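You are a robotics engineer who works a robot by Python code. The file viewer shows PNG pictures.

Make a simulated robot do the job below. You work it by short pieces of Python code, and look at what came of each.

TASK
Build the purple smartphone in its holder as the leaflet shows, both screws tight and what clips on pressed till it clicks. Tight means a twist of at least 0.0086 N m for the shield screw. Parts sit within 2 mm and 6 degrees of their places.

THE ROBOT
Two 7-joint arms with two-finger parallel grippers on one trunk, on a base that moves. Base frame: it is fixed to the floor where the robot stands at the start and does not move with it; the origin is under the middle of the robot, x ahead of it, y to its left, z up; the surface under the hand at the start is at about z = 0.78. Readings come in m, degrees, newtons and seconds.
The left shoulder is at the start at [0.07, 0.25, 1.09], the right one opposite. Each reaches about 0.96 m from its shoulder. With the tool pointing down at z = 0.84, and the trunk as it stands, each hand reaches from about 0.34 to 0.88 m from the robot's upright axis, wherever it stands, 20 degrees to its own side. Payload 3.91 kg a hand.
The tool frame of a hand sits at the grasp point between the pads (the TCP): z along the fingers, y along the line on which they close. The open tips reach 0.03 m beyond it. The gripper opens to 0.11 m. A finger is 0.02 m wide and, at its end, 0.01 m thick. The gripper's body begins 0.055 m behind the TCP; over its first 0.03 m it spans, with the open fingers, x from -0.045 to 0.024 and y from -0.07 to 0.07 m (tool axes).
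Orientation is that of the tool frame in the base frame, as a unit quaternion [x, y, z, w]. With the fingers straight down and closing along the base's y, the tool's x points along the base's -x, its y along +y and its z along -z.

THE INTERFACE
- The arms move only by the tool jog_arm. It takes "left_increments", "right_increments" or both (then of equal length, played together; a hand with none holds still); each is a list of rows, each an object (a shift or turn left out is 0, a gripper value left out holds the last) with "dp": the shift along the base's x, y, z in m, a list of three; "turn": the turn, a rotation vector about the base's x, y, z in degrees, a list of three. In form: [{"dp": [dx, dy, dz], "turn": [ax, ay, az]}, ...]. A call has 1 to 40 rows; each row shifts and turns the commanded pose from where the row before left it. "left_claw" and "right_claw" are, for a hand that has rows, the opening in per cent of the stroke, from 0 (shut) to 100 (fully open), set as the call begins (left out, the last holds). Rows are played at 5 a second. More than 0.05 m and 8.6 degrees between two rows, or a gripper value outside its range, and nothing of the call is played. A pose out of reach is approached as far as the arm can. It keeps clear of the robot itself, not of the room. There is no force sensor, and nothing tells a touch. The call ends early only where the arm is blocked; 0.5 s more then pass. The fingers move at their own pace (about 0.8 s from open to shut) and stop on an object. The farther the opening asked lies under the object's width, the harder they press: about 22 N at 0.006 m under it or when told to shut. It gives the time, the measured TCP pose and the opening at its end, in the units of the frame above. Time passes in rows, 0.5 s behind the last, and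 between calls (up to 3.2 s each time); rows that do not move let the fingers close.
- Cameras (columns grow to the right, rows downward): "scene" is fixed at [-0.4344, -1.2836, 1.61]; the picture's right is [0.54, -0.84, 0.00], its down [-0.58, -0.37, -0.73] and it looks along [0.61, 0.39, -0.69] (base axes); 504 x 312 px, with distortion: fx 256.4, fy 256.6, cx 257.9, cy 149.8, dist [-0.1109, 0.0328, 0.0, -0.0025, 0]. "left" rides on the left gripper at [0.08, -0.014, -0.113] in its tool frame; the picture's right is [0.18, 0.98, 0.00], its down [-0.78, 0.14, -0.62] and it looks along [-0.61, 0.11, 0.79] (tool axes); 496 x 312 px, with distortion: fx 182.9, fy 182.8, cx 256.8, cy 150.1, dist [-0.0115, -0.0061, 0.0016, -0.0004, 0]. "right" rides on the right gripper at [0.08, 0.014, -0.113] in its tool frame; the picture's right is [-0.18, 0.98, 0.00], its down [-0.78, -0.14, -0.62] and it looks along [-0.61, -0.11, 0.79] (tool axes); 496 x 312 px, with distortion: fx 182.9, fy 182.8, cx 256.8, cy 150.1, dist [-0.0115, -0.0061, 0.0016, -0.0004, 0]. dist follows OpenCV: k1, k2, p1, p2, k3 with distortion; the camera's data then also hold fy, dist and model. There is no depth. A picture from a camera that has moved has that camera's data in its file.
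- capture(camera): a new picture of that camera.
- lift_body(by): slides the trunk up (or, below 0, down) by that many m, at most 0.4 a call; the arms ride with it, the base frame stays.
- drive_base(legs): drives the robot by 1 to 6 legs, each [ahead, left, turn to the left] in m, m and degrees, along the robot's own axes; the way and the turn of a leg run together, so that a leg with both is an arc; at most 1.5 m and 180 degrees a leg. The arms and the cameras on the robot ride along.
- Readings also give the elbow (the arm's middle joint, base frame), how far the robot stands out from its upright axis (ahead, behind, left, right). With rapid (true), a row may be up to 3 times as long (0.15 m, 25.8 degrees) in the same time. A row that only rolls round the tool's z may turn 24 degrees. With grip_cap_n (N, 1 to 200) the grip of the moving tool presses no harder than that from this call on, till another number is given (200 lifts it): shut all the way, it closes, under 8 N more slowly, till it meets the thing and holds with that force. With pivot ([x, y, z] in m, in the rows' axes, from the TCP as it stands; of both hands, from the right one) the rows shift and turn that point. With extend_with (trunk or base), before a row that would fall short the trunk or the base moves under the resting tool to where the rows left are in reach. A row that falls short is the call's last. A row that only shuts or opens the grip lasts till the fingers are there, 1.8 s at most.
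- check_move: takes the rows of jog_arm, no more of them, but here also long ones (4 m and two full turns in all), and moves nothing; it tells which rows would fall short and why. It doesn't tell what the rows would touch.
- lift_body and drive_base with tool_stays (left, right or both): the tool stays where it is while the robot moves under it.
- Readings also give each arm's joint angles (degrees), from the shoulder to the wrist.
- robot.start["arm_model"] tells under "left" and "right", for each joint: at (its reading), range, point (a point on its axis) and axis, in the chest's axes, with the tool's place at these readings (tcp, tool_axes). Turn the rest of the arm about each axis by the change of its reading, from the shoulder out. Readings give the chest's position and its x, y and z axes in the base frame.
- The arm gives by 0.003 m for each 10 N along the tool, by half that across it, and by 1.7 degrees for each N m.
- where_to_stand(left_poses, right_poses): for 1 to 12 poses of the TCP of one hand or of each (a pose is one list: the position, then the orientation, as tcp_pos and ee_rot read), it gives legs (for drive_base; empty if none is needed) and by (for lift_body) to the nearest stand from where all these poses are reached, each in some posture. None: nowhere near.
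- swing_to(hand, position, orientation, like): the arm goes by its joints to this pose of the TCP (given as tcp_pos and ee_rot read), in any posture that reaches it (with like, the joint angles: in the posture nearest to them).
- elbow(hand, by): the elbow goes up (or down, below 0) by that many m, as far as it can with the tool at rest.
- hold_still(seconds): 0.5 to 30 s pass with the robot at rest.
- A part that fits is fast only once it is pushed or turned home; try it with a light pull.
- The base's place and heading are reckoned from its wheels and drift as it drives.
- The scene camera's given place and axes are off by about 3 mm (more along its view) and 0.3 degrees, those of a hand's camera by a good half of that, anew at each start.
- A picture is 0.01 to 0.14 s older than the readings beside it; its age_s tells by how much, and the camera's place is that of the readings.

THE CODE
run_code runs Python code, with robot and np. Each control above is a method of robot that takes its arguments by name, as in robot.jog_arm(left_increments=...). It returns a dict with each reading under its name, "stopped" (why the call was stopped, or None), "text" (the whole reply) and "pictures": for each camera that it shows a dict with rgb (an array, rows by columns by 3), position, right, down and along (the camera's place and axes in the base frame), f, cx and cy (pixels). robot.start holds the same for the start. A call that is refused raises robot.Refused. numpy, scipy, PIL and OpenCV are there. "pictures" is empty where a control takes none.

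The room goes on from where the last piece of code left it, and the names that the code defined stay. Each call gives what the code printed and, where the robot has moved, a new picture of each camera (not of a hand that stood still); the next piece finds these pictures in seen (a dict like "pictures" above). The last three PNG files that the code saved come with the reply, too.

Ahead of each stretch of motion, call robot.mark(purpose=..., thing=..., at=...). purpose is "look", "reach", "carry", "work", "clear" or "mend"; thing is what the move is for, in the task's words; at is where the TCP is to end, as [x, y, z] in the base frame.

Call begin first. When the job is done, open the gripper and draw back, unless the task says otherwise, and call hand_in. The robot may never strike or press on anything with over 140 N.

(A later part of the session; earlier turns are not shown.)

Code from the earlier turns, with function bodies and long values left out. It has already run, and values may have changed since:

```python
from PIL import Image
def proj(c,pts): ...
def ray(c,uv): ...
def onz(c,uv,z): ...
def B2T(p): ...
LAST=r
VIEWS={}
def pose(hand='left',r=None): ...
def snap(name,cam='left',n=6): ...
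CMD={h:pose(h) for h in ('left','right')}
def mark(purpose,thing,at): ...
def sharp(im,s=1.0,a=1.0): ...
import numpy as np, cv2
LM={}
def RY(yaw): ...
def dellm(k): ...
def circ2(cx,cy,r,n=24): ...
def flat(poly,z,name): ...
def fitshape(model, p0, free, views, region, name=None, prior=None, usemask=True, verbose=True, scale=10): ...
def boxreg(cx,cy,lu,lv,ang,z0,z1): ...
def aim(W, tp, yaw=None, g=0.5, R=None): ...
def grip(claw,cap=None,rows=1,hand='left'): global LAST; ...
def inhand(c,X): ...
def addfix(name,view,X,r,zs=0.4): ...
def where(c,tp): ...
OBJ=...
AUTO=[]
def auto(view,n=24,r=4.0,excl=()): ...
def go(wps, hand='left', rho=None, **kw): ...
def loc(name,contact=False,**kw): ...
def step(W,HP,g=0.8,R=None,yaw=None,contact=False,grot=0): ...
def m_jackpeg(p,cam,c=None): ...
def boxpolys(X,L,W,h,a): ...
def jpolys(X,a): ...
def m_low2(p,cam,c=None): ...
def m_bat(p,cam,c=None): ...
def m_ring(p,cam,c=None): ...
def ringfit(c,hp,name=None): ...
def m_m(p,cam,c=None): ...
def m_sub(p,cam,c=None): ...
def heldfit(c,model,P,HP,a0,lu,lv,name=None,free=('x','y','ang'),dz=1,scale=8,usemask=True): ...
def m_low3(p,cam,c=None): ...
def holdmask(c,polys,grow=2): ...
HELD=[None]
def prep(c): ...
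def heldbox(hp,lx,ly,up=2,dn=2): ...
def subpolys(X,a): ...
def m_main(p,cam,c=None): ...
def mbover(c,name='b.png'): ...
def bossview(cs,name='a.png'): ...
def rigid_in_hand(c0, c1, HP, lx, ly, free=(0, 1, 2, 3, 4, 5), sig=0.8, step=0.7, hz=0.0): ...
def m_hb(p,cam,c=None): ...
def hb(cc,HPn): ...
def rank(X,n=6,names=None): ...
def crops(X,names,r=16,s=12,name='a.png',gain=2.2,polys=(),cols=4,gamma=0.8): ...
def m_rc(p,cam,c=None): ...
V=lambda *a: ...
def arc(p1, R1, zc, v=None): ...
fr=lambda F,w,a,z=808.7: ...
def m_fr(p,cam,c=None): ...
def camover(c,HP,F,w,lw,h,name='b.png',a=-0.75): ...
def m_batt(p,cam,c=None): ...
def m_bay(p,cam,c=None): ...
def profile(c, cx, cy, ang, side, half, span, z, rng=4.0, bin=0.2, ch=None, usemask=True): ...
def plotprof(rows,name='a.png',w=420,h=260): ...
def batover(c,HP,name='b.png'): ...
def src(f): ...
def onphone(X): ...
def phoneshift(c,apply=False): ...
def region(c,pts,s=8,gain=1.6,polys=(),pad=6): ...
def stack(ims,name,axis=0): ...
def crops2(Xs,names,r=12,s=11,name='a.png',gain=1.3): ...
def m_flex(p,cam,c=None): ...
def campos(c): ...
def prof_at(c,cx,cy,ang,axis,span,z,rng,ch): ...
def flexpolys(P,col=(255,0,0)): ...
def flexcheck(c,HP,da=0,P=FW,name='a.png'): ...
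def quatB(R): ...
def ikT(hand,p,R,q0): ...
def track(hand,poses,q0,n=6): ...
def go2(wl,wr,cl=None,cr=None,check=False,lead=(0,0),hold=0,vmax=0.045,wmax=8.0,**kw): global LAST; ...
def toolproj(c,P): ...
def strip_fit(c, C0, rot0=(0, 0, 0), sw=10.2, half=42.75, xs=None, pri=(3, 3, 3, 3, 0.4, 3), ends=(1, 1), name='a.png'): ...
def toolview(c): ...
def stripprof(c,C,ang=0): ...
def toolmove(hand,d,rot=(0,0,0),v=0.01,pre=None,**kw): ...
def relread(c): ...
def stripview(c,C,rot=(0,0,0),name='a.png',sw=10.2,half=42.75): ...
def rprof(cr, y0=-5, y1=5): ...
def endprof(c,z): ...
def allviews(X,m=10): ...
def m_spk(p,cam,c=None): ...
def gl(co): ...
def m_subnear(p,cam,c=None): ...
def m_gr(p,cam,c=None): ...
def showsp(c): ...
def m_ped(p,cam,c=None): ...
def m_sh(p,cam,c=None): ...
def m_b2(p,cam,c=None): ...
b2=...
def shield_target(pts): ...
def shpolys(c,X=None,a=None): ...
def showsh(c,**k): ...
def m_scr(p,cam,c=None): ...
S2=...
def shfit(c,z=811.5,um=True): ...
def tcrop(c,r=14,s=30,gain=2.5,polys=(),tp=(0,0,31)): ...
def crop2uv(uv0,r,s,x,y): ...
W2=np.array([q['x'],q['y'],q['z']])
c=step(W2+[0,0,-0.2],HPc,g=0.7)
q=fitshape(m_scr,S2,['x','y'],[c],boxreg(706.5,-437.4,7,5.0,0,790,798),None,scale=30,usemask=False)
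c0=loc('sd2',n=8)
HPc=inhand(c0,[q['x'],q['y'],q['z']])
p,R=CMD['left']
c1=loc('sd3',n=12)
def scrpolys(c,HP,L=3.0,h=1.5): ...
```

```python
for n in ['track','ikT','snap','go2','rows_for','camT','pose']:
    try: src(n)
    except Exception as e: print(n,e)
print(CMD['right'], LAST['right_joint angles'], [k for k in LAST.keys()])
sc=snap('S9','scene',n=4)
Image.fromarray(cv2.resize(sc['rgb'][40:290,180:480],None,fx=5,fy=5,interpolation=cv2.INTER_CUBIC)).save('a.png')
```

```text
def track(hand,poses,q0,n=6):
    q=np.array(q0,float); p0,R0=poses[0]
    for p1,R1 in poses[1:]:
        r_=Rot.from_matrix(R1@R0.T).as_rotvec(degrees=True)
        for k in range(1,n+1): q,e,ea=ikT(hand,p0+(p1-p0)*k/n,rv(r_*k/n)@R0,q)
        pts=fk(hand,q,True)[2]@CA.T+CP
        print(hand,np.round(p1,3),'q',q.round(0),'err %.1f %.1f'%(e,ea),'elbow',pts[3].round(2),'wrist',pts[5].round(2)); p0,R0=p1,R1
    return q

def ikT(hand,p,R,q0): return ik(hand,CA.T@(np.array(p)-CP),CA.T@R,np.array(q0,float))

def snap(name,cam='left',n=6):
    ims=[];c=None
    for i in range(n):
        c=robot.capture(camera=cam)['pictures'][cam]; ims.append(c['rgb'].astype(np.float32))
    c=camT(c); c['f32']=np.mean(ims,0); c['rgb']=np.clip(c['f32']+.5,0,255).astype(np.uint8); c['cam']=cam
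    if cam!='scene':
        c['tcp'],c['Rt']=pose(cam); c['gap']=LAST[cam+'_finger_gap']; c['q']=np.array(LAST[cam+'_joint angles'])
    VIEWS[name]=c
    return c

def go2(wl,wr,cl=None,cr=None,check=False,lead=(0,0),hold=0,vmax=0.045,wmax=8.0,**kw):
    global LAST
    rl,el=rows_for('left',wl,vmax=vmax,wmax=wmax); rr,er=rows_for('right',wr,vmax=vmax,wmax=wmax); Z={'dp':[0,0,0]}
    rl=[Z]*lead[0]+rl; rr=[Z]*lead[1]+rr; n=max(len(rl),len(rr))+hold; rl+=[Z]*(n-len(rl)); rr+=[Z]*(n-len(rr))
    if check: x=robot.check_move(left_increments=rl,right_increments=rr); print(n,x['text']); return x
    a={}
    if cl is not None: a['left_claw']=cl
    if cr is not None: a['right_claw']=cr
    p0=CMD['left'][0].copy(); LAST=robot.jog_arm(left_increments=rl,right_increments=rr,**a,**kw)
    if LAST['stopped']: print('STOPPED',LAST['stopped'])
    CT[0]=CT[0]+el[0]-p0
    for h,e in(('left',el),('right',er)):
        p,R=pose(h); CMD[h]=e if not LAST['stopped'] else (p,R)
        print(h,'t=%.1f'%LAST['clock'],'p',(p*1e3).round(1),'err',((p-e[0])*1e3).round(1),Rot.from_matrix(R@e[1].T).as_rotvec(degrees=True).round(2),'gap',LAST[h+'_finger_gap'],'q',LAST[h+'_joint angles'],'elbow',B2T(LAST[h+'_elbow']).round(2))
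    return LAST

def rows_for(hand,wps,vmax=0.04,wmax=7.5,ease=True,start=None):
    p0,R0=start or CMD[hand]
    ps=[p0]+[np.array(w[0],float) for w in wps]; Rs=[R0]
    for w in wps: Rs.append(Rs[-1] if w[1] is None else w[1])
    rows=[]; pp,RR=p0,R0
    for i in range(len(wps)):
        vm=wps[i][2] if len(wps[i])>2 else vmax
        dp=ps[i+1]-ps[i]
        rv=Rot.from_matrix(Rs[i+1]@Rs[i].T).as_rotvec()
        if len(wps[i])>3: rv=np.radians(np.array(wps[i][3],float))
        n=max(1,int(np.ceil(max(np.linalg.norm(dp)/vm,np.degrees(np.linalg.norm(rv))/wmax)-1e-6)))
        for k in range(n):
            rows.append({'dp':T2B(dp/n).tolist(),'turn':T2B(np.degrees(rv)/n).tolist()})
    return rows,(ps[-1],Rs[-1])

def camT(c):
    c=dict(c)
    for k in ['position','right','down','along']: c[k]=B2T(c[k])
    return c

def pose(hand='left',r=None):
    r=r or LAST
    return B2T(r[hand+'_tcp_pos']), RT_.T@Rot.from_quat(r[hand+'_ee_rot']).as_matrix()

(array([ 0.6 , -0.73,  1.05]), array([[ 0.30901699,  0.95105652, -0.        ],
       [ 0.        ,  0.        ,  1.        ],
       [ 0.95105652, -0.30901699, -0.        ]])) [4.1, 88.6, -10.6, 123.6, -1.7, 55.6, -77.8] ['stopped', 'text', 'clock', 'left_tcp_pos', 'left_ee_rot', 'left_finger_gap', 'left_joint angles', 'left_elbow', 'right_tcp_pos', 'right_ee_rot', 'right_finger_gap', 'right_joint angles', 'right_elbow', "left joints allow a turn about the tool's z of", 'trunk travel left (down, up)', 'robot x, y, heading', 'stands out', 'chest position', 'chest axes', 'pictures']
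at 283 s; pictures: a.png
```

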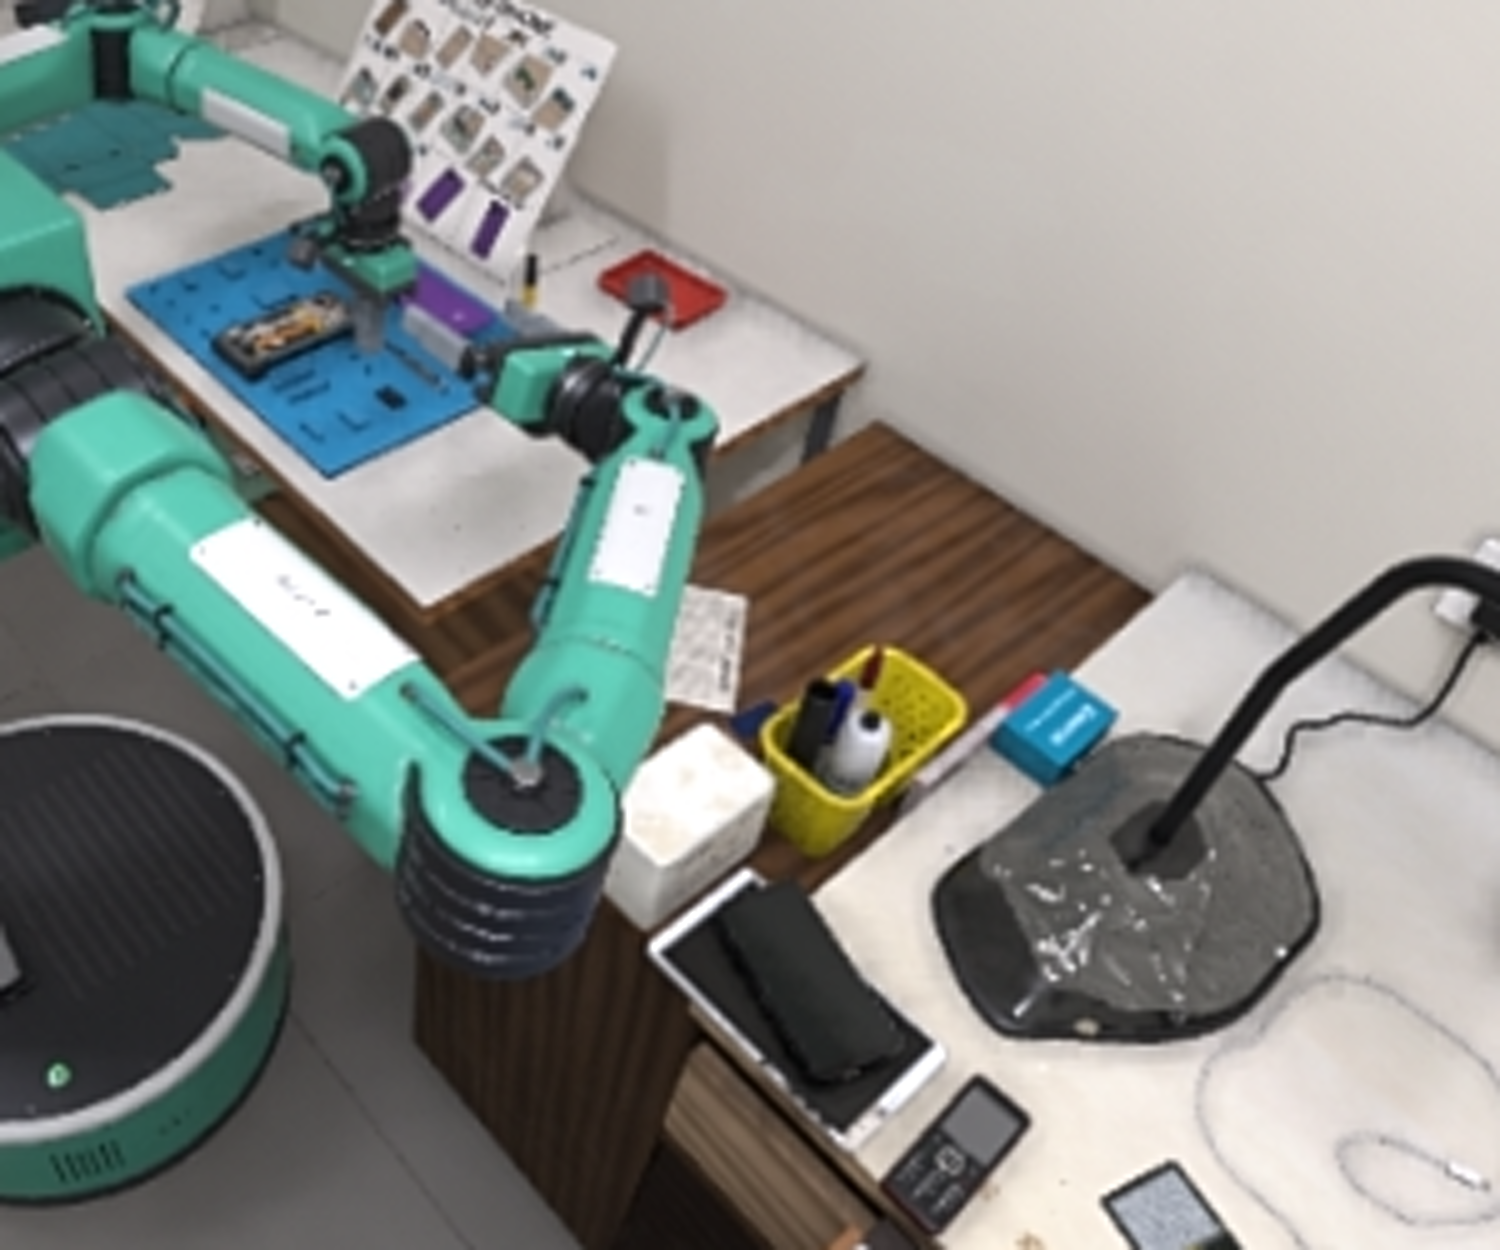

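```python
def Rtool(z,x):
    z=np.array(z,float); z/=np.linalg.norm(z); x=np.array(x,float); x-=z*(x@z); x/=np.linalg.norm(x); return np.c_[x,np.cross(z,x),z]
RV=Rtool([0,np.cos(np.radians(15)),-np.sin(np.radians(15))],[1,0,0])
pv=np.array([658,-457.3,863.3])*1e-3
print(LAST["left joints allow a turn about the tool's z of"])
qq=track('right',[CMD['right'],(np.array([0.64,-0.60,0.93]),RV),(pv,RV)],LAST['right_joint angles'])
print([(j['range']) for j in robot.start['arm_model']['right']['joints']] if 'joints' in robot.start['arm_model']['right'] else robot.start['arm_model']['right'])
wr=[(np.array([0.645,-0.58,0.915]),RV),(pv,RV,0.025)]
go(wr,hand='right',check=True)
```

```text
[70.0, -280.0]
right [ 0.64 -0.6   0.93] q [ 45.  64. -56. 122. -46.  42.  22.] err 0.0 0.0 elbow [ 0.4  -1.06  0.97] wrist [ 0.64 -0.78  0.98]
right [ 0.658 -0.457  0.863] q [ 51.  44. -71. 115. -66.  29.  35.] err 0.0 0.0 elbow [ 0.49 -0.97  0.91] wrist [ 0.66 -0.64  0.91]
{'at': [114.61, 80.14, -84.87, 111.68, -74.27, 115.34, -144.76], 'range': [[-66.0, 170.0], [-23.0, 147.0], [-147.0, 147.0], [2.0, 144.0], [-164.0, 164.0], [-115.0, 115.0], [-172.0, 172.0]], 'point': [[0.0663, -0.1723, 0.0009], [0.0663, -0.2479, 0.001], [0.085, -0.3661, 0.0099], [0.1456, -0.6385, 0.0404], [0.2418, -0.5935, 0.0964], [0.4269, -0.4619, 0.2047], [0.4272, -0.462, 0.1497]], 'axis': [[0.0, -1.0, 0.002], [0.4196, -0.0018, -0.9077], [0.1555, -0.9851, 0.0738], [-0.4979, -0.0136, 0.8671], [0.7354, 0.5234, 0.4305], [-0.5774, 0.8164, -0.0061], [0.0058, -0.0034, -1.0]], 'slides': [False, False, False, False, False, False, False], 'tcp': [0.428, -0.4625, 0.0147], 'tool_axes': [[-1.0, -0.0005, -0.0058], [-0.0005, 1.0, -0.0034], [0.0058, -0.0034, -1.0]]}
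16 every row is in reach
at 283 s; pictures: scene
```

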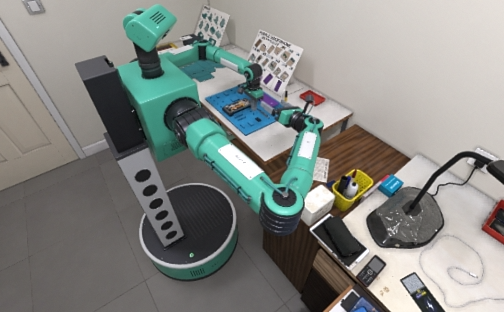

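```python
sc=VIEWS['S9']
def spx(x,y): return np.array([180+x/5,40+y/5])
for nme,xy in (('white table corner',(425,605)),('white far corner',(865,368)),('brown far corner',(880,422)),('basket rim',(865,720)),('bottle top',(872,718)),('red pen top',(878,650)),('white box top',(700,790)),('basket foot',(815,850))):
    print(nme,[(z,onz(sc,spx(*xy),z).round(2).tolist()[:2]) for z in (0.65,0.72,0.78,0.85,0.92)])
cr=VIEWS['R0']; Image.fromarray(cv2.resize(cr['rgb'],None,fx=3,fy=3,interpolation=cv2.INTER_CUBIC)).save('a.png')
```

```text
white table corner [(0.65, [0.62, -0.64]), (0.72, [0.58, -0.69]), (0.78, [0.54, -0.74]), (0.85, [0.5, -0.79]), (0.92, [0.46, -0.84])]
white far corner [(0.65, [1.35, -0.65]), (0.72, [1.25, -0.7]), (0.78, [1.17, -0.75]), (0.85, [1.07, -0.8]), (0.92, [0.98, -0.85])]
brown far corner [(0.65, [1.27, -0.74]), (0.72, [1.18, -0.78]), (0.78, [1.1, -0.82]), (0.85, [1.01, -0.86]), (0.92, [0.92, -0.91])]
basket rim [(0.65, [0.87, -1.02]), (0.72, [0.8, -1.04]), (0.78, [0.75, -1.07]), (0.85, [0.69, -1.09]), (0.92, [0.63, -1.11])]
bottle top [(0.65, [0.87, -1.02]), (0.72, [0.81, -1.05]), (0.78, [0.76, -1.07]), (0.85, [0.7, -1.09]), (0.92, [0.64, -1.12])]
red pen top [(0.65, [0.95, -0.97]), (0.72, [0.88, -1.0]), (0.78, [0.83, -1.02]), (0.85, [0.76, -1.05]), (0.92, [0.69, -1.08])]
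white box top [(0.65, [0.68, -0.98]), (0.72, [0.63, -1.0]), (0.78, [0.59, -1.03]), (0.85, [0.54, -1.06]), (0.92, [0.49, -1.08])]
basket foot [(0.65, [0.71, -1.09]), (0.72, [0.66, -1.11]), (0.78, [0.62, -1.12]), (0.85, [0.57, -1.14]), (0.92, [0.52, -1.16])]
at 283 s; pictures: a.png
```

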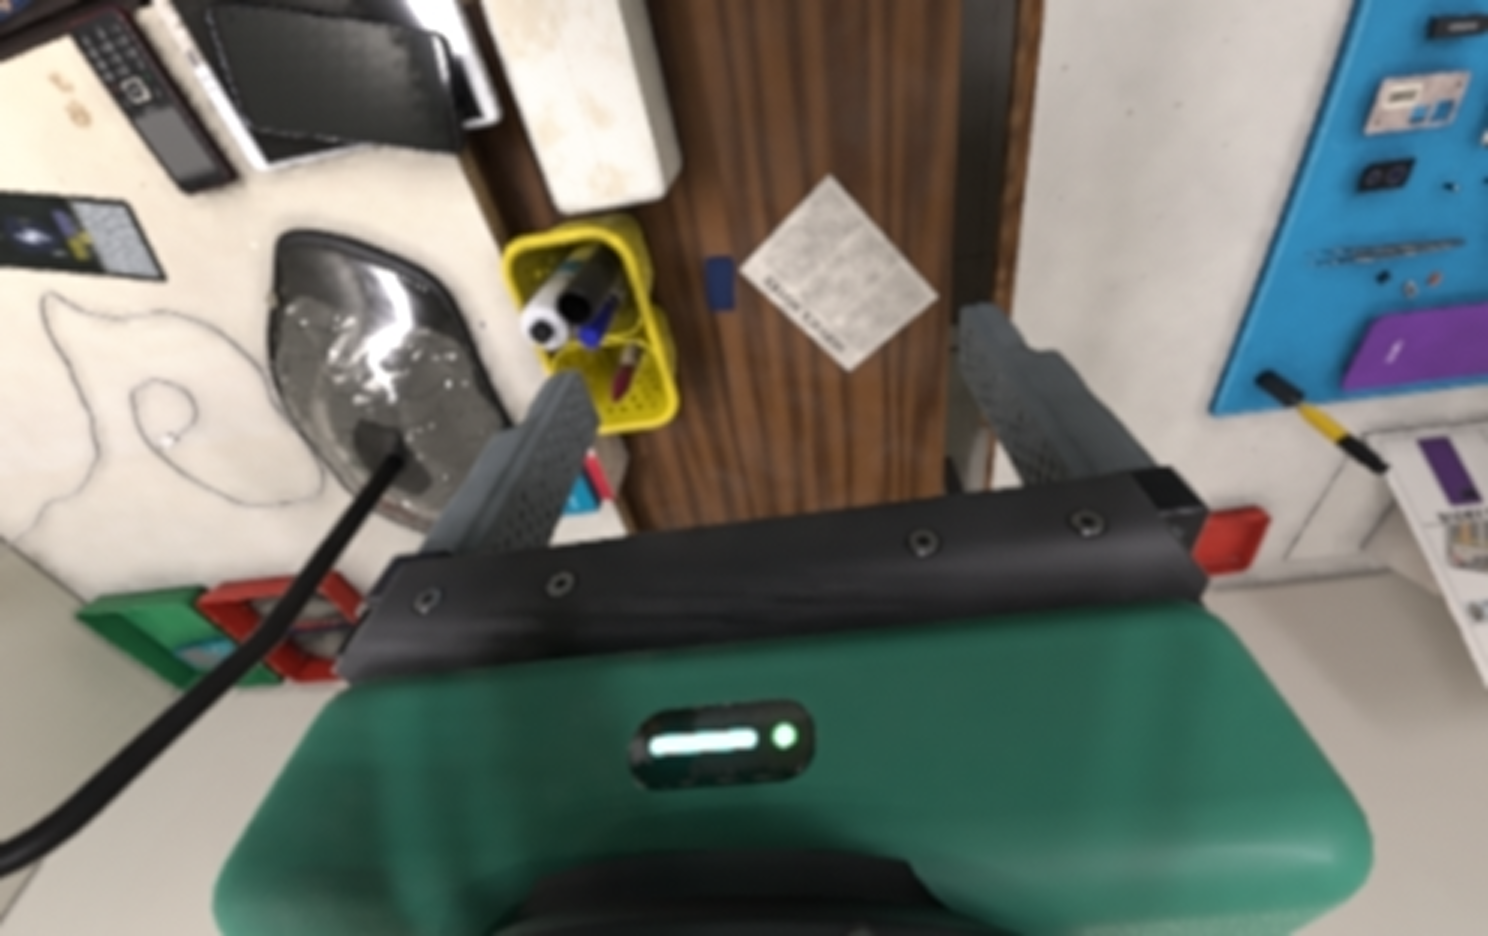

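```python
def tri(obs):
    A=np.zeros((3,3)); b=np.zeros(3); L=[]
    for c,uv in obs:
        o=c['position']; d=onz(c,np.array(uv,float),o[2]-0.1)-o if False else ray(c,np.array(uv,float)); d=np.ravel(d); d=d/np.linalg.norm(d); M=np.eye(3)-np.outer(d,d); A+=M; b+=M@o; L.append((o,M))
    X=np.linalg.solve(A,b); return X,[float(np.linalg.norm(M@(X-o))) for o,M in L]
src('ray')
for nme,a,b in (('bottle',(542,330),(872,718)),('box corner',(672,185),(712,722)),('box corner2',(565,210),(772,778)),('pen',(618,395),(878,650)),('paper',(848,370),(745,597))):
    X,e=tri([(cr,np.array(a)/3),(sc,spx(*b))]); print(nme,X.round(3),np.round(e,3))
```

```text
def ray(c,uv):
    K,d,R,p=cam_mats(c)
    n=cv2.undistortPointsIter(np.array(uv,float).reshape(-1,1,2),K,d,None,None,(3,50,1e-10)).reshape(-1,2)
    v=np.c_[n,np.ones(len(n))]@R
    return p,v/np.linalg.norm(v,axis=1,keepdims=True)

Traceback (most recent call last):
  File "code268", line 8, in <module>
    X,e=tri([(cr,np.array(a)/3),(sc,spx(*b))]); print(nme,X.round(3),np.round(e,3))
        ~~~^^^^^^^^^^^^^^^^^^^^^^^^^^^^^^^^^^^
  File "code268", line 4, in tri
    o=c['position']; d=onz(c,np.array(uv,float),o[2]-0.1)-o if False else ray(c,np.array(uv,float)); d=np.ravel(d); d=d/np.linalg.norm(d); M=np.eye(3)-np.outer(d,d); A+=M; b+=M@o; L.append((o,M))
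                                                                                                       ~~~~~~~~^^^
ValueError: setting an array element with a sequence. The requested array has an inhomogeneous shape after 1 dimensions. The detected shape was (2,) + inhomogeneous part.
at 283 s; pictures: none, as the robot has not moved
```

```python
def tri(obs):
    A=np.zeros((3,3)); b=np.zeros(3); L=[]
    for c,uv in obs:
        o,d=ray(c,np.array(uv,float)); d=d[0]; M=np.eye(3)-np.outer(d,d); A+=M; b+=M@o; L.append((o,M))
    X=np.linalg.solve(A,b); return X,[float(np.linalg.norm(M@(X-o))) for o,M in L]
for nme,a,b in (('bottle',(542,330),(872,718)),('box corner',(672,185),(712,722)),('box corner2',(565,210),(772,778)),('pen',(618,395),(878,650)),('paper',(848,370),(745,597))):
    X,e=tri([(cr,np.array(a)/3),(sc,spx(*b))]); print(nme,X.round(3),np.round(e,3))
```

```text
bottle [ 0.678 -1.098  0.868] [0.003 0.003]
box corner [ 0.618 -0.998  0.813] [0.006 0.006]
box corner2 [ 0.615 -1.07   0.818] [0.001 0.001]
pen [ 0.732 -1.061  0.875] [0.002 0.002]
paper [ 0.817 -0.885  0.742] [0.001 0.001]
at 283 s; pictures: none, as the robot has not moved
```

```python
pl=np.array([728,-425,914])*1e-3
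mark('look','screw',pl)
go2([(pl,None,0.015)],[(np.array([0.645,-0.58,0.93]),RV)],cr=0,vmax=0.03)
```

```text
left t=285.8 p [ 726.5 -423.7  914.4] err [-1.5  1.3  0.4] [ 0.03 -0.03 -0.04] gap 0.0043 q [89.5, 24.1, -87.1, 102.3, -90.2, 92.3, -103.2] elbow [ 0.62 -0.06  1.09]
right t=285.8 p [ 643.3 -578.9  928. ] err [-1.7  1.1 -2. ] [-0.21  0.1  -0.23] gap 0.0 q [47.1, 61.6, -58.1, 123.0, -50.3, 39.4, 27.1] elbow [ 0.41 -1.05  0.96]
at 286 s; pictures: scene, right, left
```

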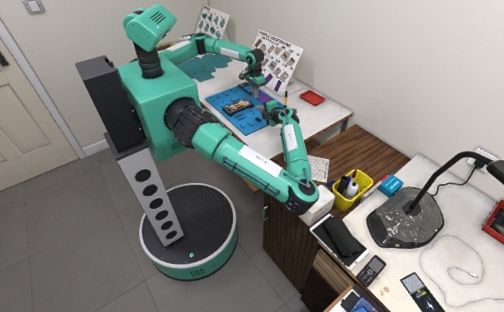

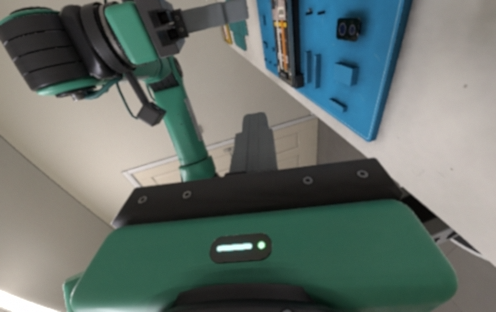

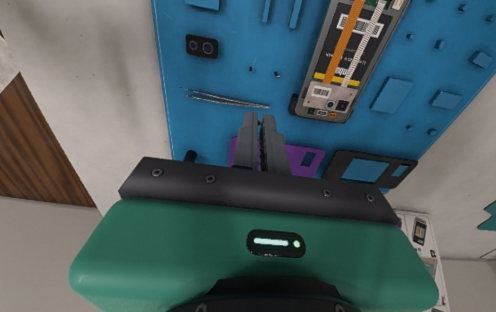

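```python
LAST=robot.elbow(hand='right',by=0.08); print(LAST['stopped'],B2T(LAST['right_elbow']).round(3),LAST['right_joint angles'],pose('right')[0].round(4))
go([(pv+[0,-0.02,0.012],RV,0.025),(pv,RV,0.012)],hand='right'); print(B2T(LAST['right_elbow']).round(3))
cr=snap('R21','right',n=12)
Image.fromarray(cv2.resize(np.clip(sharp(cr['f32'],1,0.3)*1.4,0,255).astype(np.uint8)[0:130,130:450],None,fx=6,fy=6,interpolation=cv2.INTER_CUBIC)).save('a.png')
```

```text
None [ 0.435 -1.065  1.042] [75.3, 65.2, -91.1, 123.1, -28.5, 30.6, 8.7] [ 0.6437 -0.5792  0.9275]
t=289.2 p [ 0.6578 -0.4561  0.8611] err mm [-0.2  1.2 -2.2] deg [-0.23  0.25 -0.25] gap 0.0 q [72.0, 45.2, -97.0, 116.2, -35.2, 15.7, 11.0]
[ 0.538 -0.981  0.996]
at 289 s; pictures: scene, right, a.png
```

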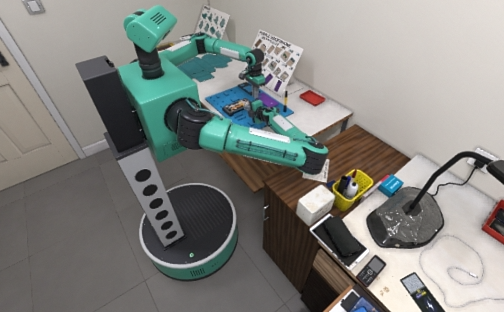

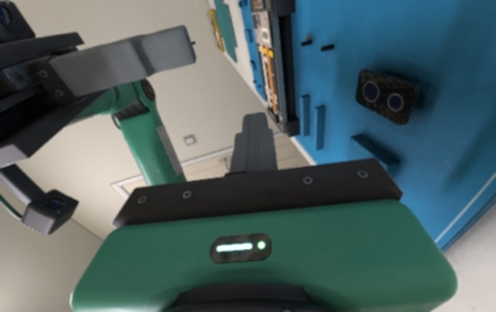

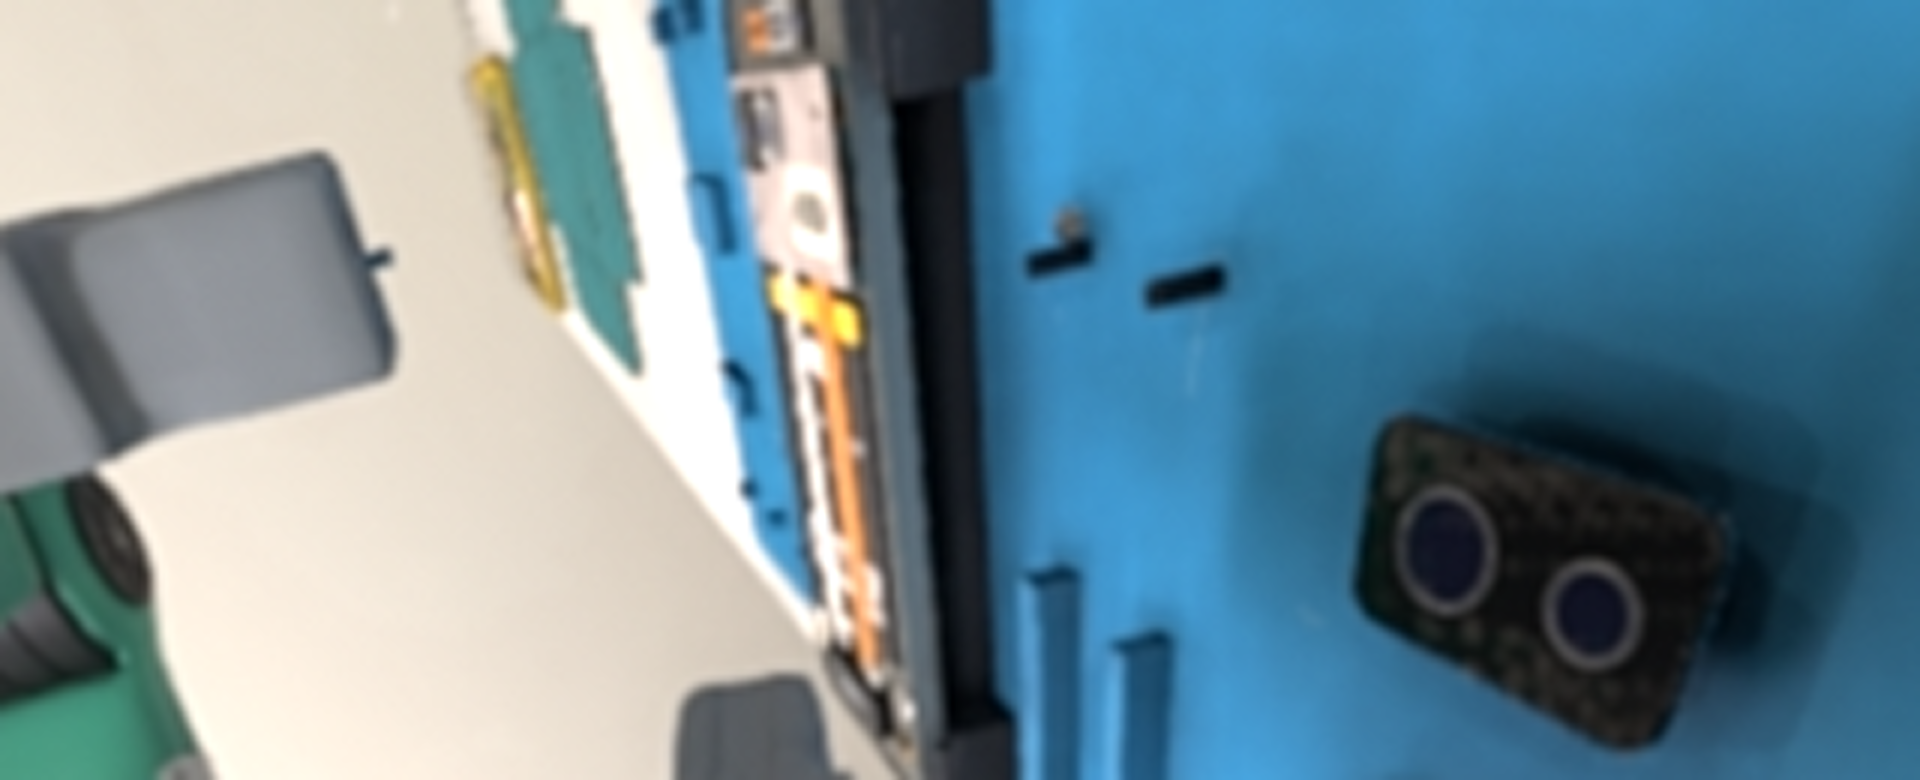

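```python
def rview(c,X,hw=14,hh=9,res=0.025,gain=1.4,grid=1.0,polys=(),sh=0.3,ex=None,gamma=1.0):
    # picture c dropped on the upright plane through X (mm) that faces the camera; right = ex, up = z
    X=np.array(X,float); d=X-c['position']*1e3; d[2]=0; d/=np.linalg.norm(d); ex=np.array([d[1],-d[0],0]) if ex is None else np.array(ex,float)
    a=np.arange(-hw,hw,res)+res/2; b=np.arange(hh,-hh,-res)-res/2; A,B=np.meshgrid(a,b)
    uv=proj(c,((X+A[...,None]*ex+B[...,None]*[0,0,1]).reshape(-1,3))*1e-3).reshape(*A.shape,2).astype(np.float32)
    f=cv2.remap(sharp(c['f32'],1,sh).astype(np.float32),uv[...,0],uv[...,1],cv2.INTER_CUBIC)*gain
    im=(255*np.clip(f/255,0,1)**gamma).astype(np.uint8).copy()
    if grid:
        for k in np.arange(-int(hw),int(hw)+.1,grid):
            x=int((k+hw)/res); cv2.line(im,(x,0),(x,14 if k%5 else 28),(255,0,0),1); cv2.line(im,(x,im.shape[0]),(x,im.shape[0]-(14 if k%5 else 28)),(255,0,0),1)
        for k in np.arange(-int(hh),int(hh)+.1,grid):
            y=int((hh-k)/res); cv2.line(im,(0,y),(14 if k%5 else 28,y),(255,0,0),1); cv2.line(im,(im.shape[1],y),(im.shape[1]-(14 if k%5 else 28),y),(255,0,0),1)
    n=np.cross(ex,[0,0,1]); o=c['position']*1e3
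    for P,col in polys:
        P=np.array(P,float); t=((X-o)@n)/((P-o)@n); Q=o+(P-o)*t[:,None]-X; q=np.c_[(Q@ex+hw)/res,(hh-Q[:,2])/res]
        cv2.polylines(im,[np.round(q*16).astype(np.int32)],True,col,1,cv2.LINE_AA,4)
    return im
pL,RL_=pose('left'); Xt=pL*1e3+RL_@np.array([0,0,31.2]); print(Xt,cr['position']*1e3)
stack([rview(cr,Xt,hw=16,hh=8,res=0.02,ex=[1,0,0])],'a.png')
```

```text
[ 726.68418339 -423.42943056  883.20031195] [ 736.70113365 -569.47704052  876.6       ]
at 289 s; pictures: a.png
```

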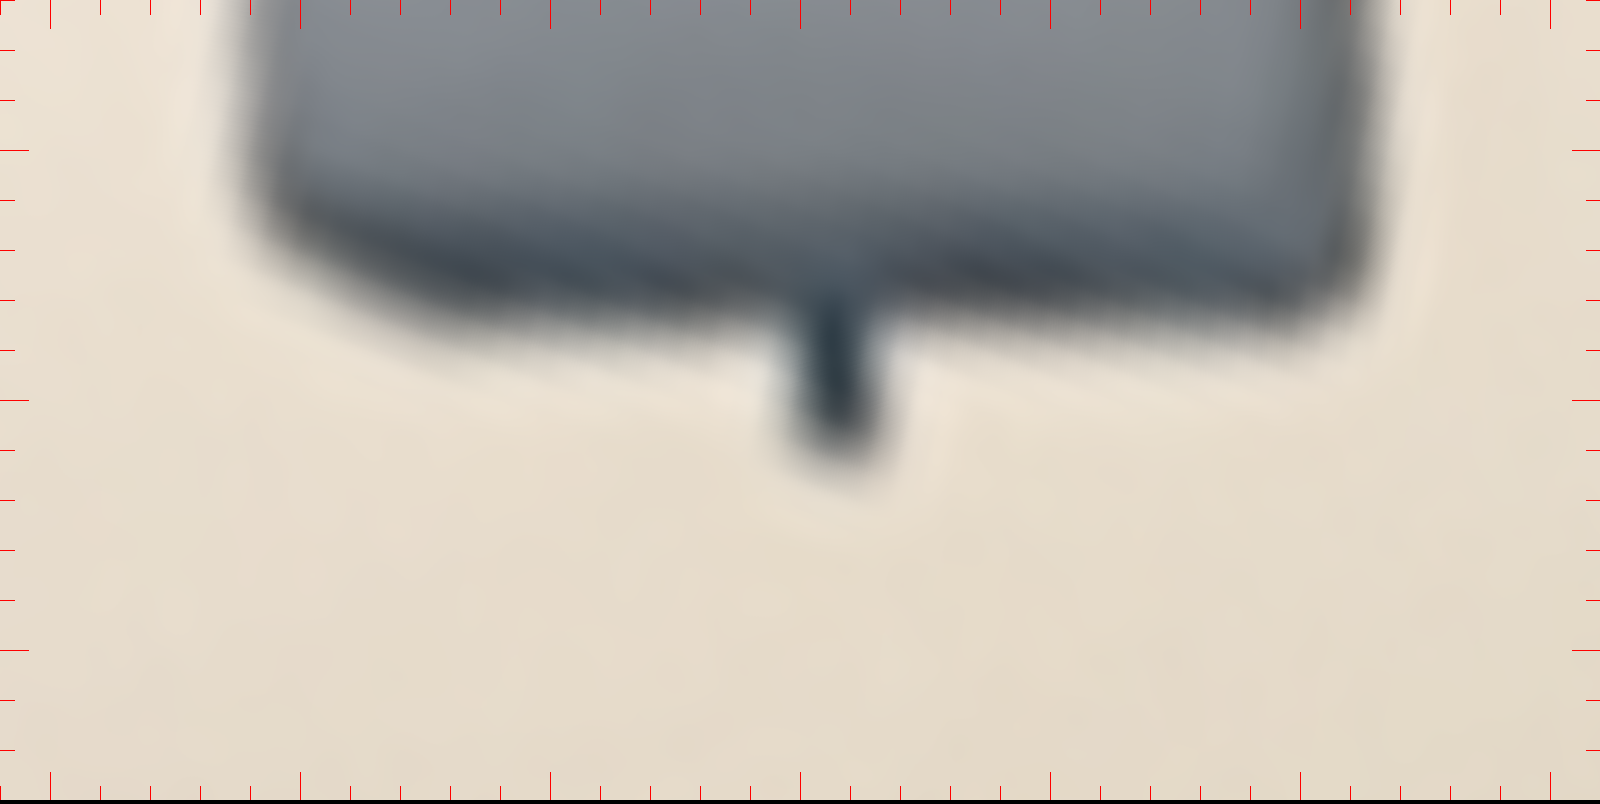

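```python
mark('carry','screw',np.array([728.5,-359.6,845])*1e-3)
go([(np.array([728,-415,910])*1e-3,RY(92))],wmax=15,quiet=True)
cr=snap('R22','right',n=12); print(LAST['left_finger_gap'],LAST["left joints allow a turn about the tool's z of"])
pL,RL_=pose('left'); Xt=pL*1e3+RL_@np.array([0,0,31.2]); print(Xt)
stack([rview(cr,Xt+[0,0,2],hw=16,hh=8,res=0.02,ex=[1,0,0])],'a.png')
```

```text
0.0043 [160.0, -180.0]
[ 728.47800733 -414.10589893  877.60012468]
at 291 s; pictures: scene, left, a.png
```

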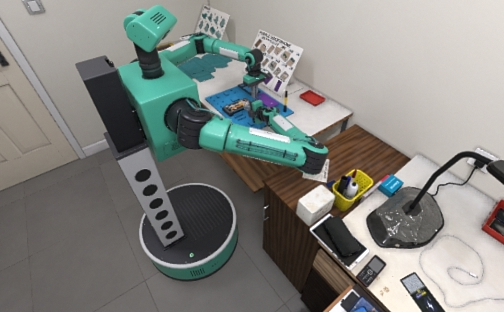

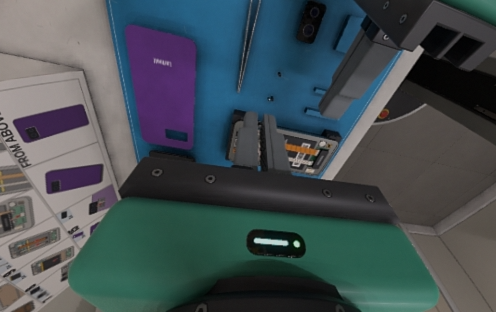

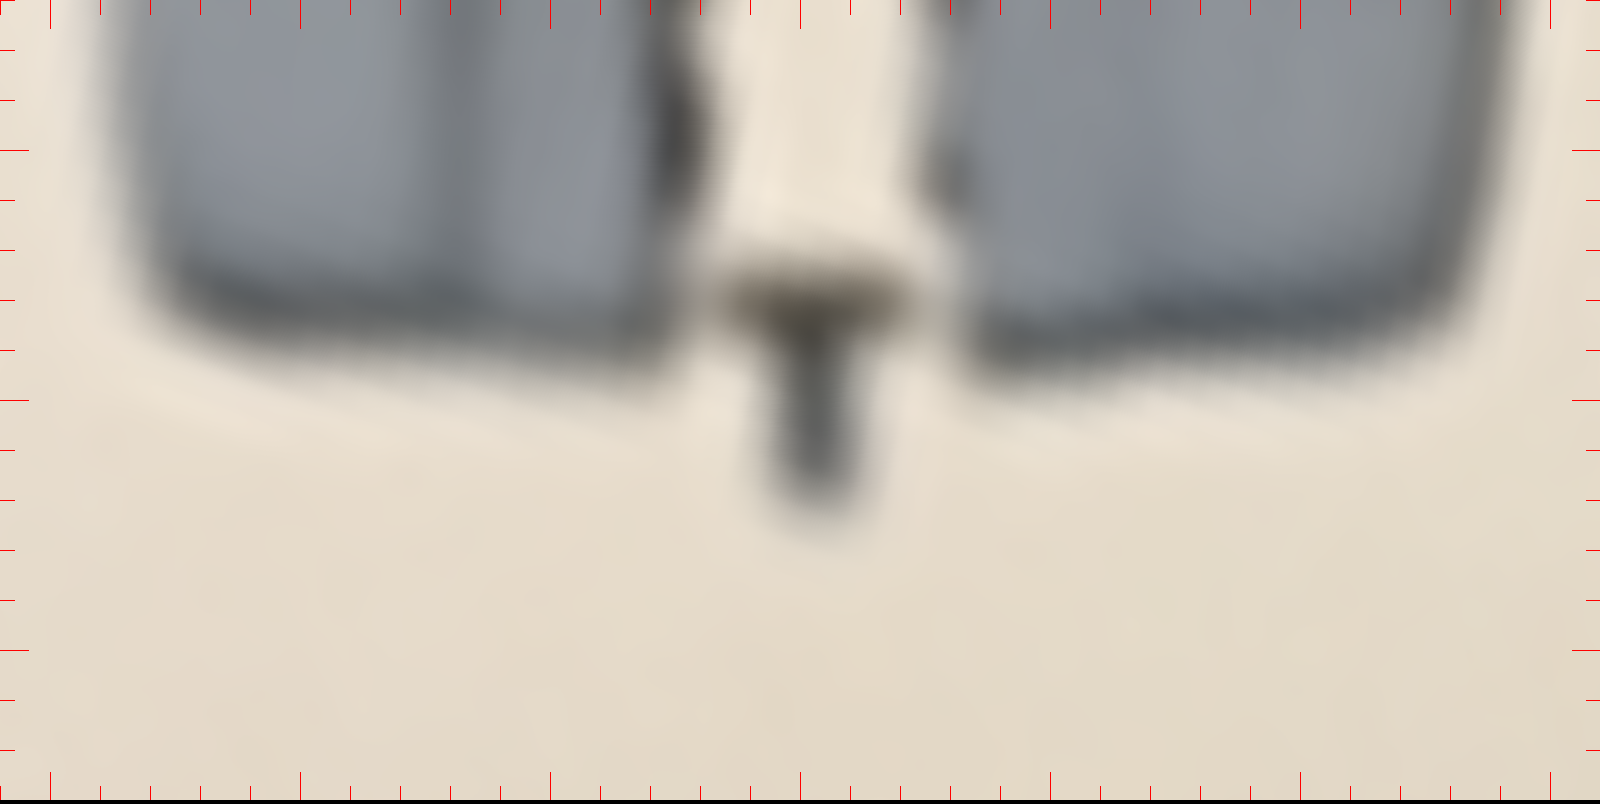

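```python
HT=np.array([0.1,0.25,33.9]); HELD[0]=heldbox([0.1,0.25,30],4.5,4.5,1.5,4)
p,R=aim([728.5,-358.0,833.0],HT,yaw=90)
go([(p+[0,-0.008,0.008],R,0.025),(p,R,0.008)],rho=0.4,quiet=True)
c=loc('se1',ba=1,n=12)
cr=snap('R23','right',n=12)
stack([region(c,[[698,-376,810],[698,-340,810],[748,-376,810],[748,-340,810]],s=18,gain=1.6,pad=3,polys=[(np.c_[circ2(b2['x'],b2['y'],1.0),np.full(24,810.6)],(0,255,255))]),region(c,[[698,-376,810],[698,-340,810],[748,-376,810],[748,-340,810]],s=18,gain=1.6,pad=3)],'a.png')
stack([rview(cr,[724,-359.6,820],hw=26,hh=20,res=0.033,ex=[1,0,0])],'b.png')
```

```text
pose [ 728.51 -357.85  866.4 ] sd [0.35 0.32 0.54] n 15 rms px 0.03 d_read [-0.51 -0.66  0.14 -0.01  0.01 -0.  ] bad []
  act-cmd [-0.24  0.05 -0.5 ] deg [-0.03  0.21  0.17] yaw 90.17 tool z [-0.0036 -0.0005 -1.    ] TIP [ 728.4  -357.86  836.4 ]
  off-mean [-0.57 -0.28 -0.46]
at 292 s; pictures: scene, left, a.png, b.png
```

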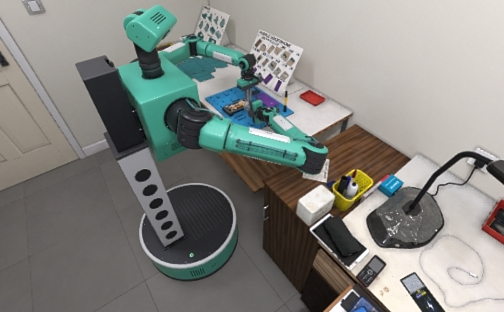

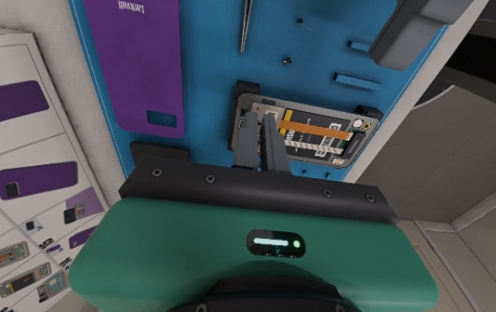

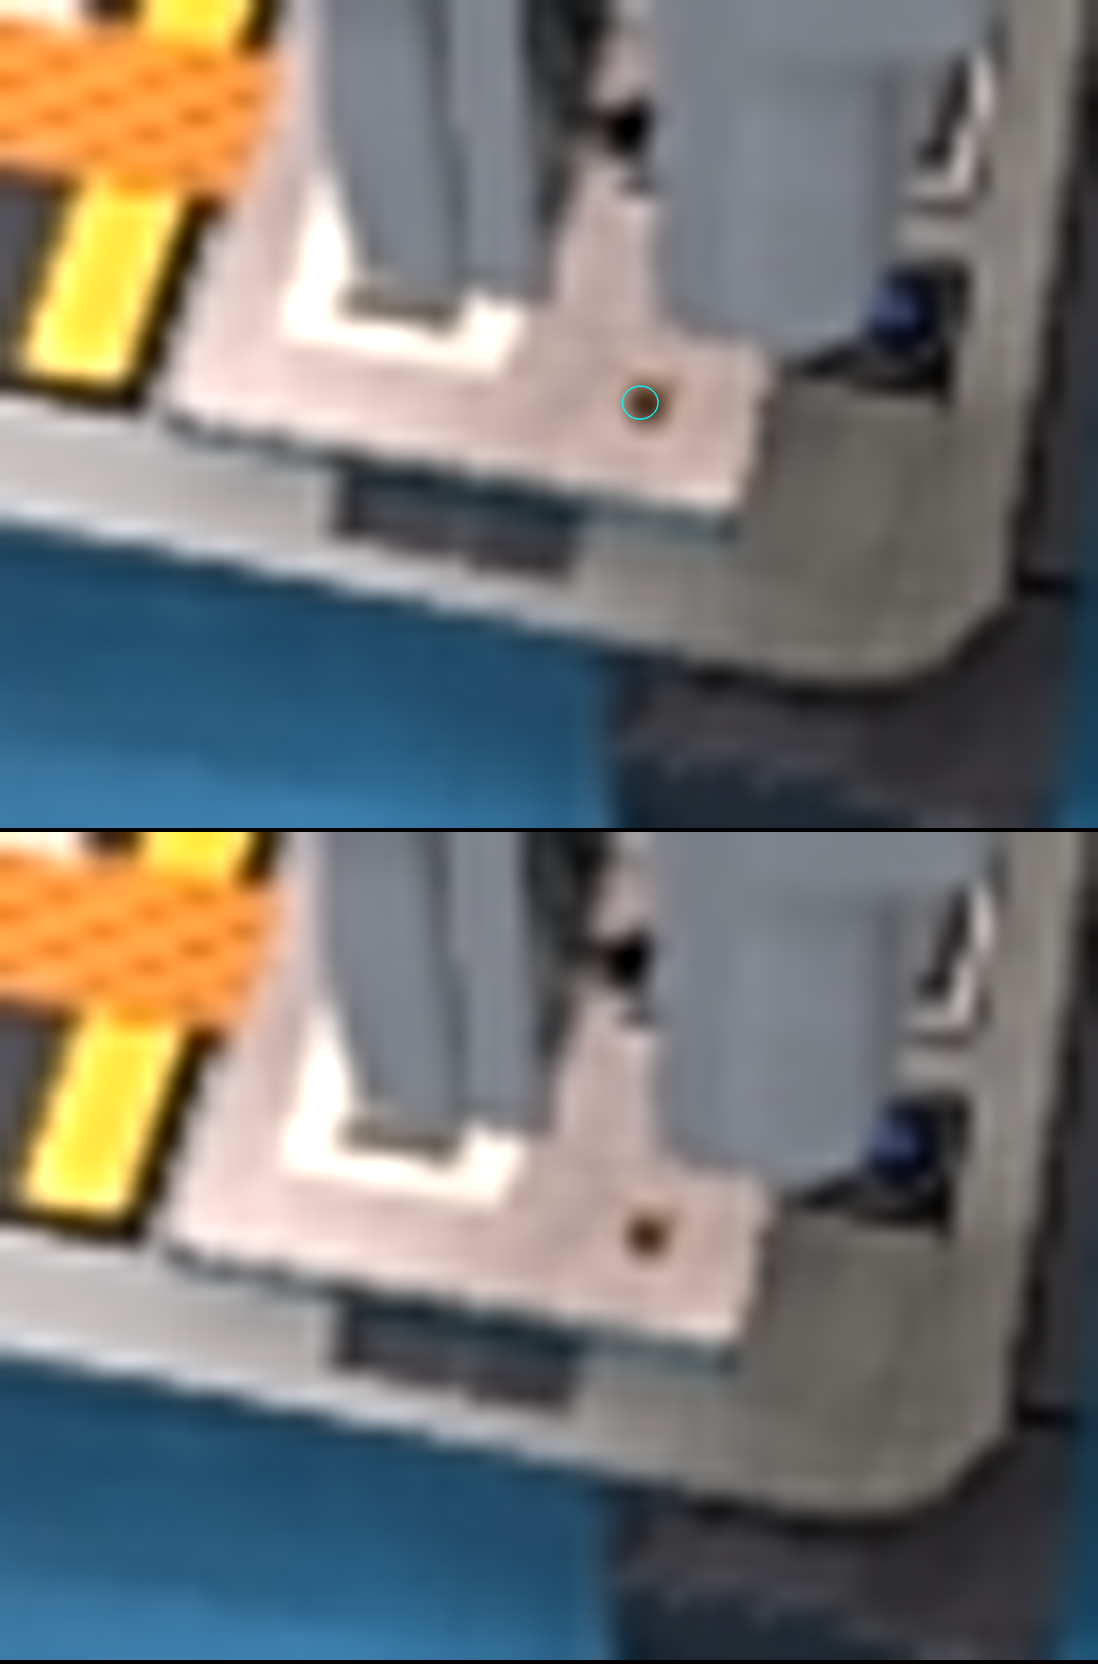

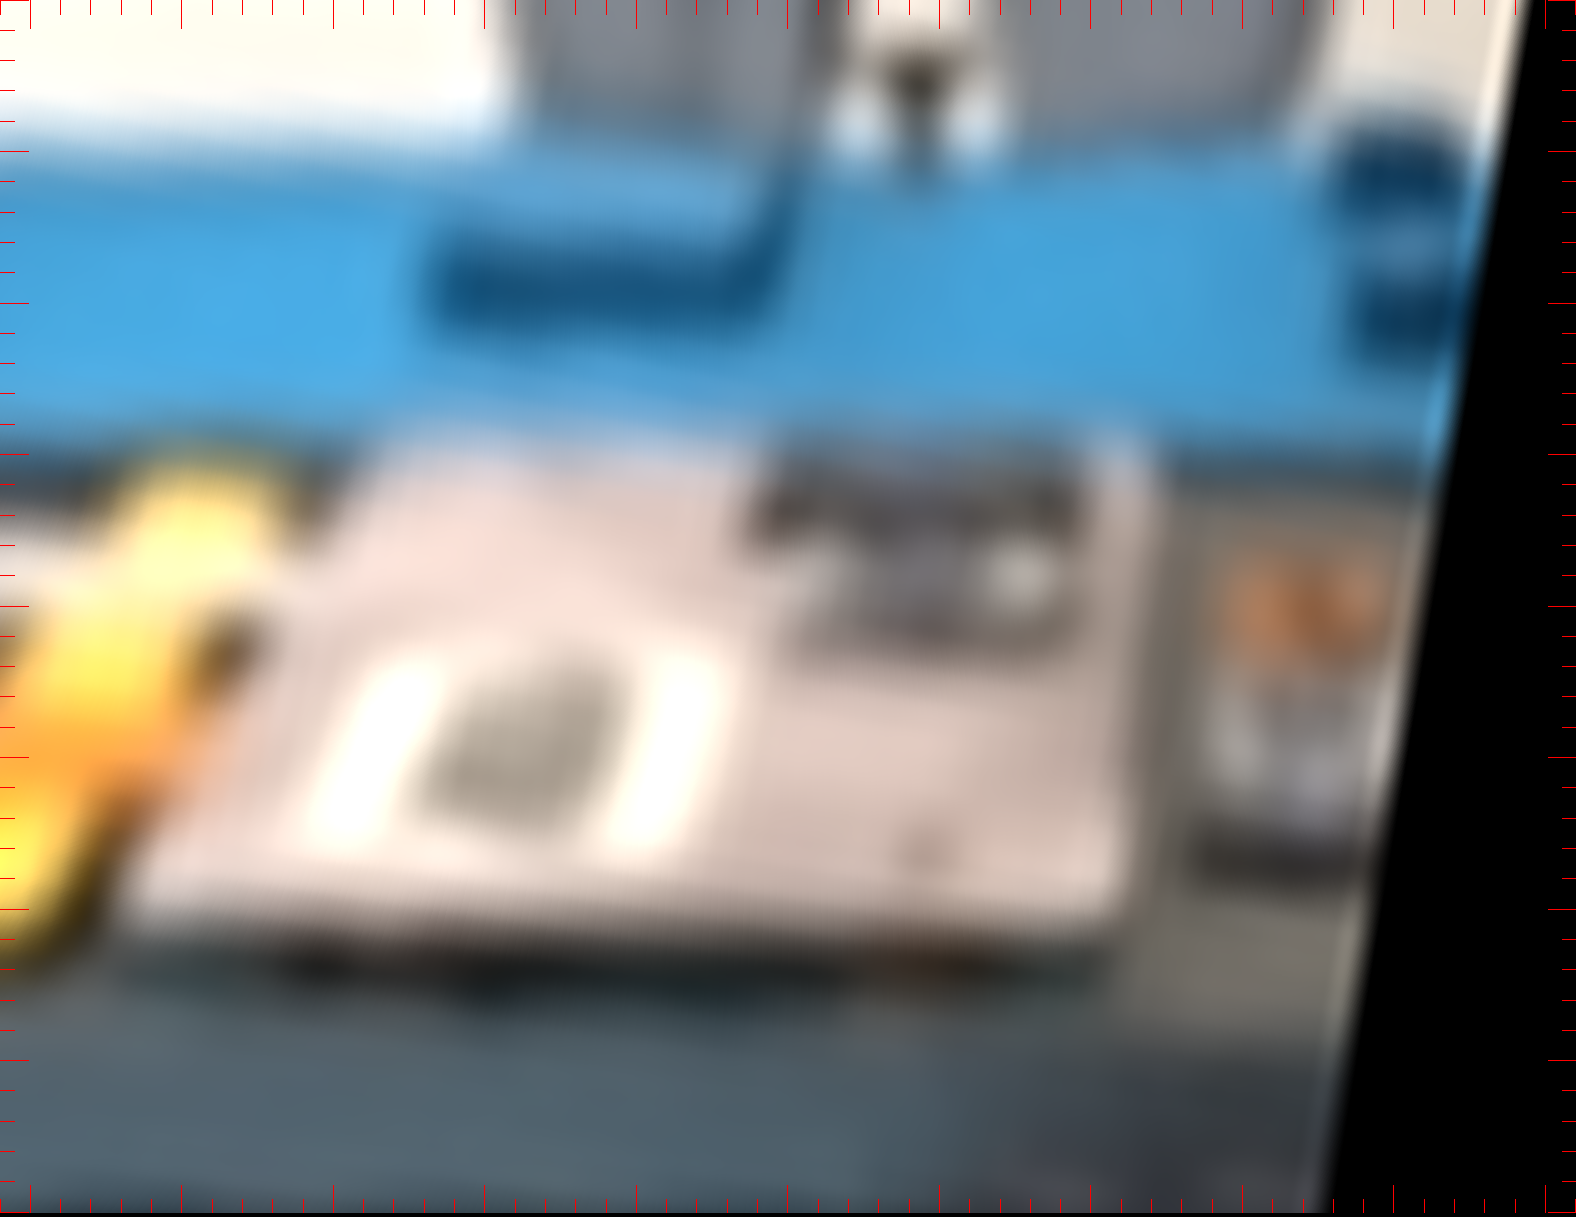

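```python
c=VIEWS['se1']
def m_dot(p,cam,c=None): return flat(circ2(p['x'],p['y'],p['r']),p['z'],'d')
def m_hole2(p,cam,c=None):
    # the shield's hole over the boss: gold ring seen through it, dark bore in the ring
    top=np.c_[circ2(p['x']+p['dx'],p['y']+p['dy'],p['rs']),np.full(24,811.15)]
    return [(top,'gold',None),(np.c_[circ2(p['x'],p['y'],p['r']),np.full(24,810.6)],'bore',top)]
hq=fitshape(m_dot,dict(x=728.7,y=-359.6,z=810.85,r=1.0),['x','y','r'],[c],boxreg(728.7,-359.6,6,6,0,811,811),None,usemask=False)
hq2=fitshape(m_hole2,dict(x=728.7,y=-359.6,dx=0,dy=0,r=0.95,rs=1.35),['x','y','dx','dy'],[c],boxreg(728.7,-359.6,6,6,0,811,811),'a.png',usemask=False,scale=30)
fitshape(m_dot,dict(x=728.7,y=-359.6,z=810.85,r=1.0),['x','y','r'],[VIEWS['sh6']],boxreg(728.7,-359.6,6,6,0,811,811),None,usemask=False)
OBJ['shield']=[702,735,-366,-305,811.15]
auto('se1')
for nme,X,r in (('Afc',[741.5,-352.0,809.3],4.0),('Ashc',[734.3,-366,810.8],3.0),('Ashc2',[702.0,-365.5,810.8],3.0)):
    addfix(nme,'se1',X,r,zs=0.3); LM[nme]['sig']=0.05; AUTO.append(nme); c['obs'].pop(nme,None)
```

```text
x=728.91(0.04) y=-359.76(0.04) r=1.20(0.06) rms 1.6
x=728.57(0.20) y=-360.02(0.32) dx=0.57(0.29) dy=0.36(0.41) rms 1.5
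x=728.54(0.05) y=-359.77(0.05) r=1.15(0.07) rms 1.5
auto {'phone': 8, 'batt': 5, 'flex': 5, 'cover': 4, 'shield': 1, 'spk': 1}
at 292 s; pictures: a.png
```

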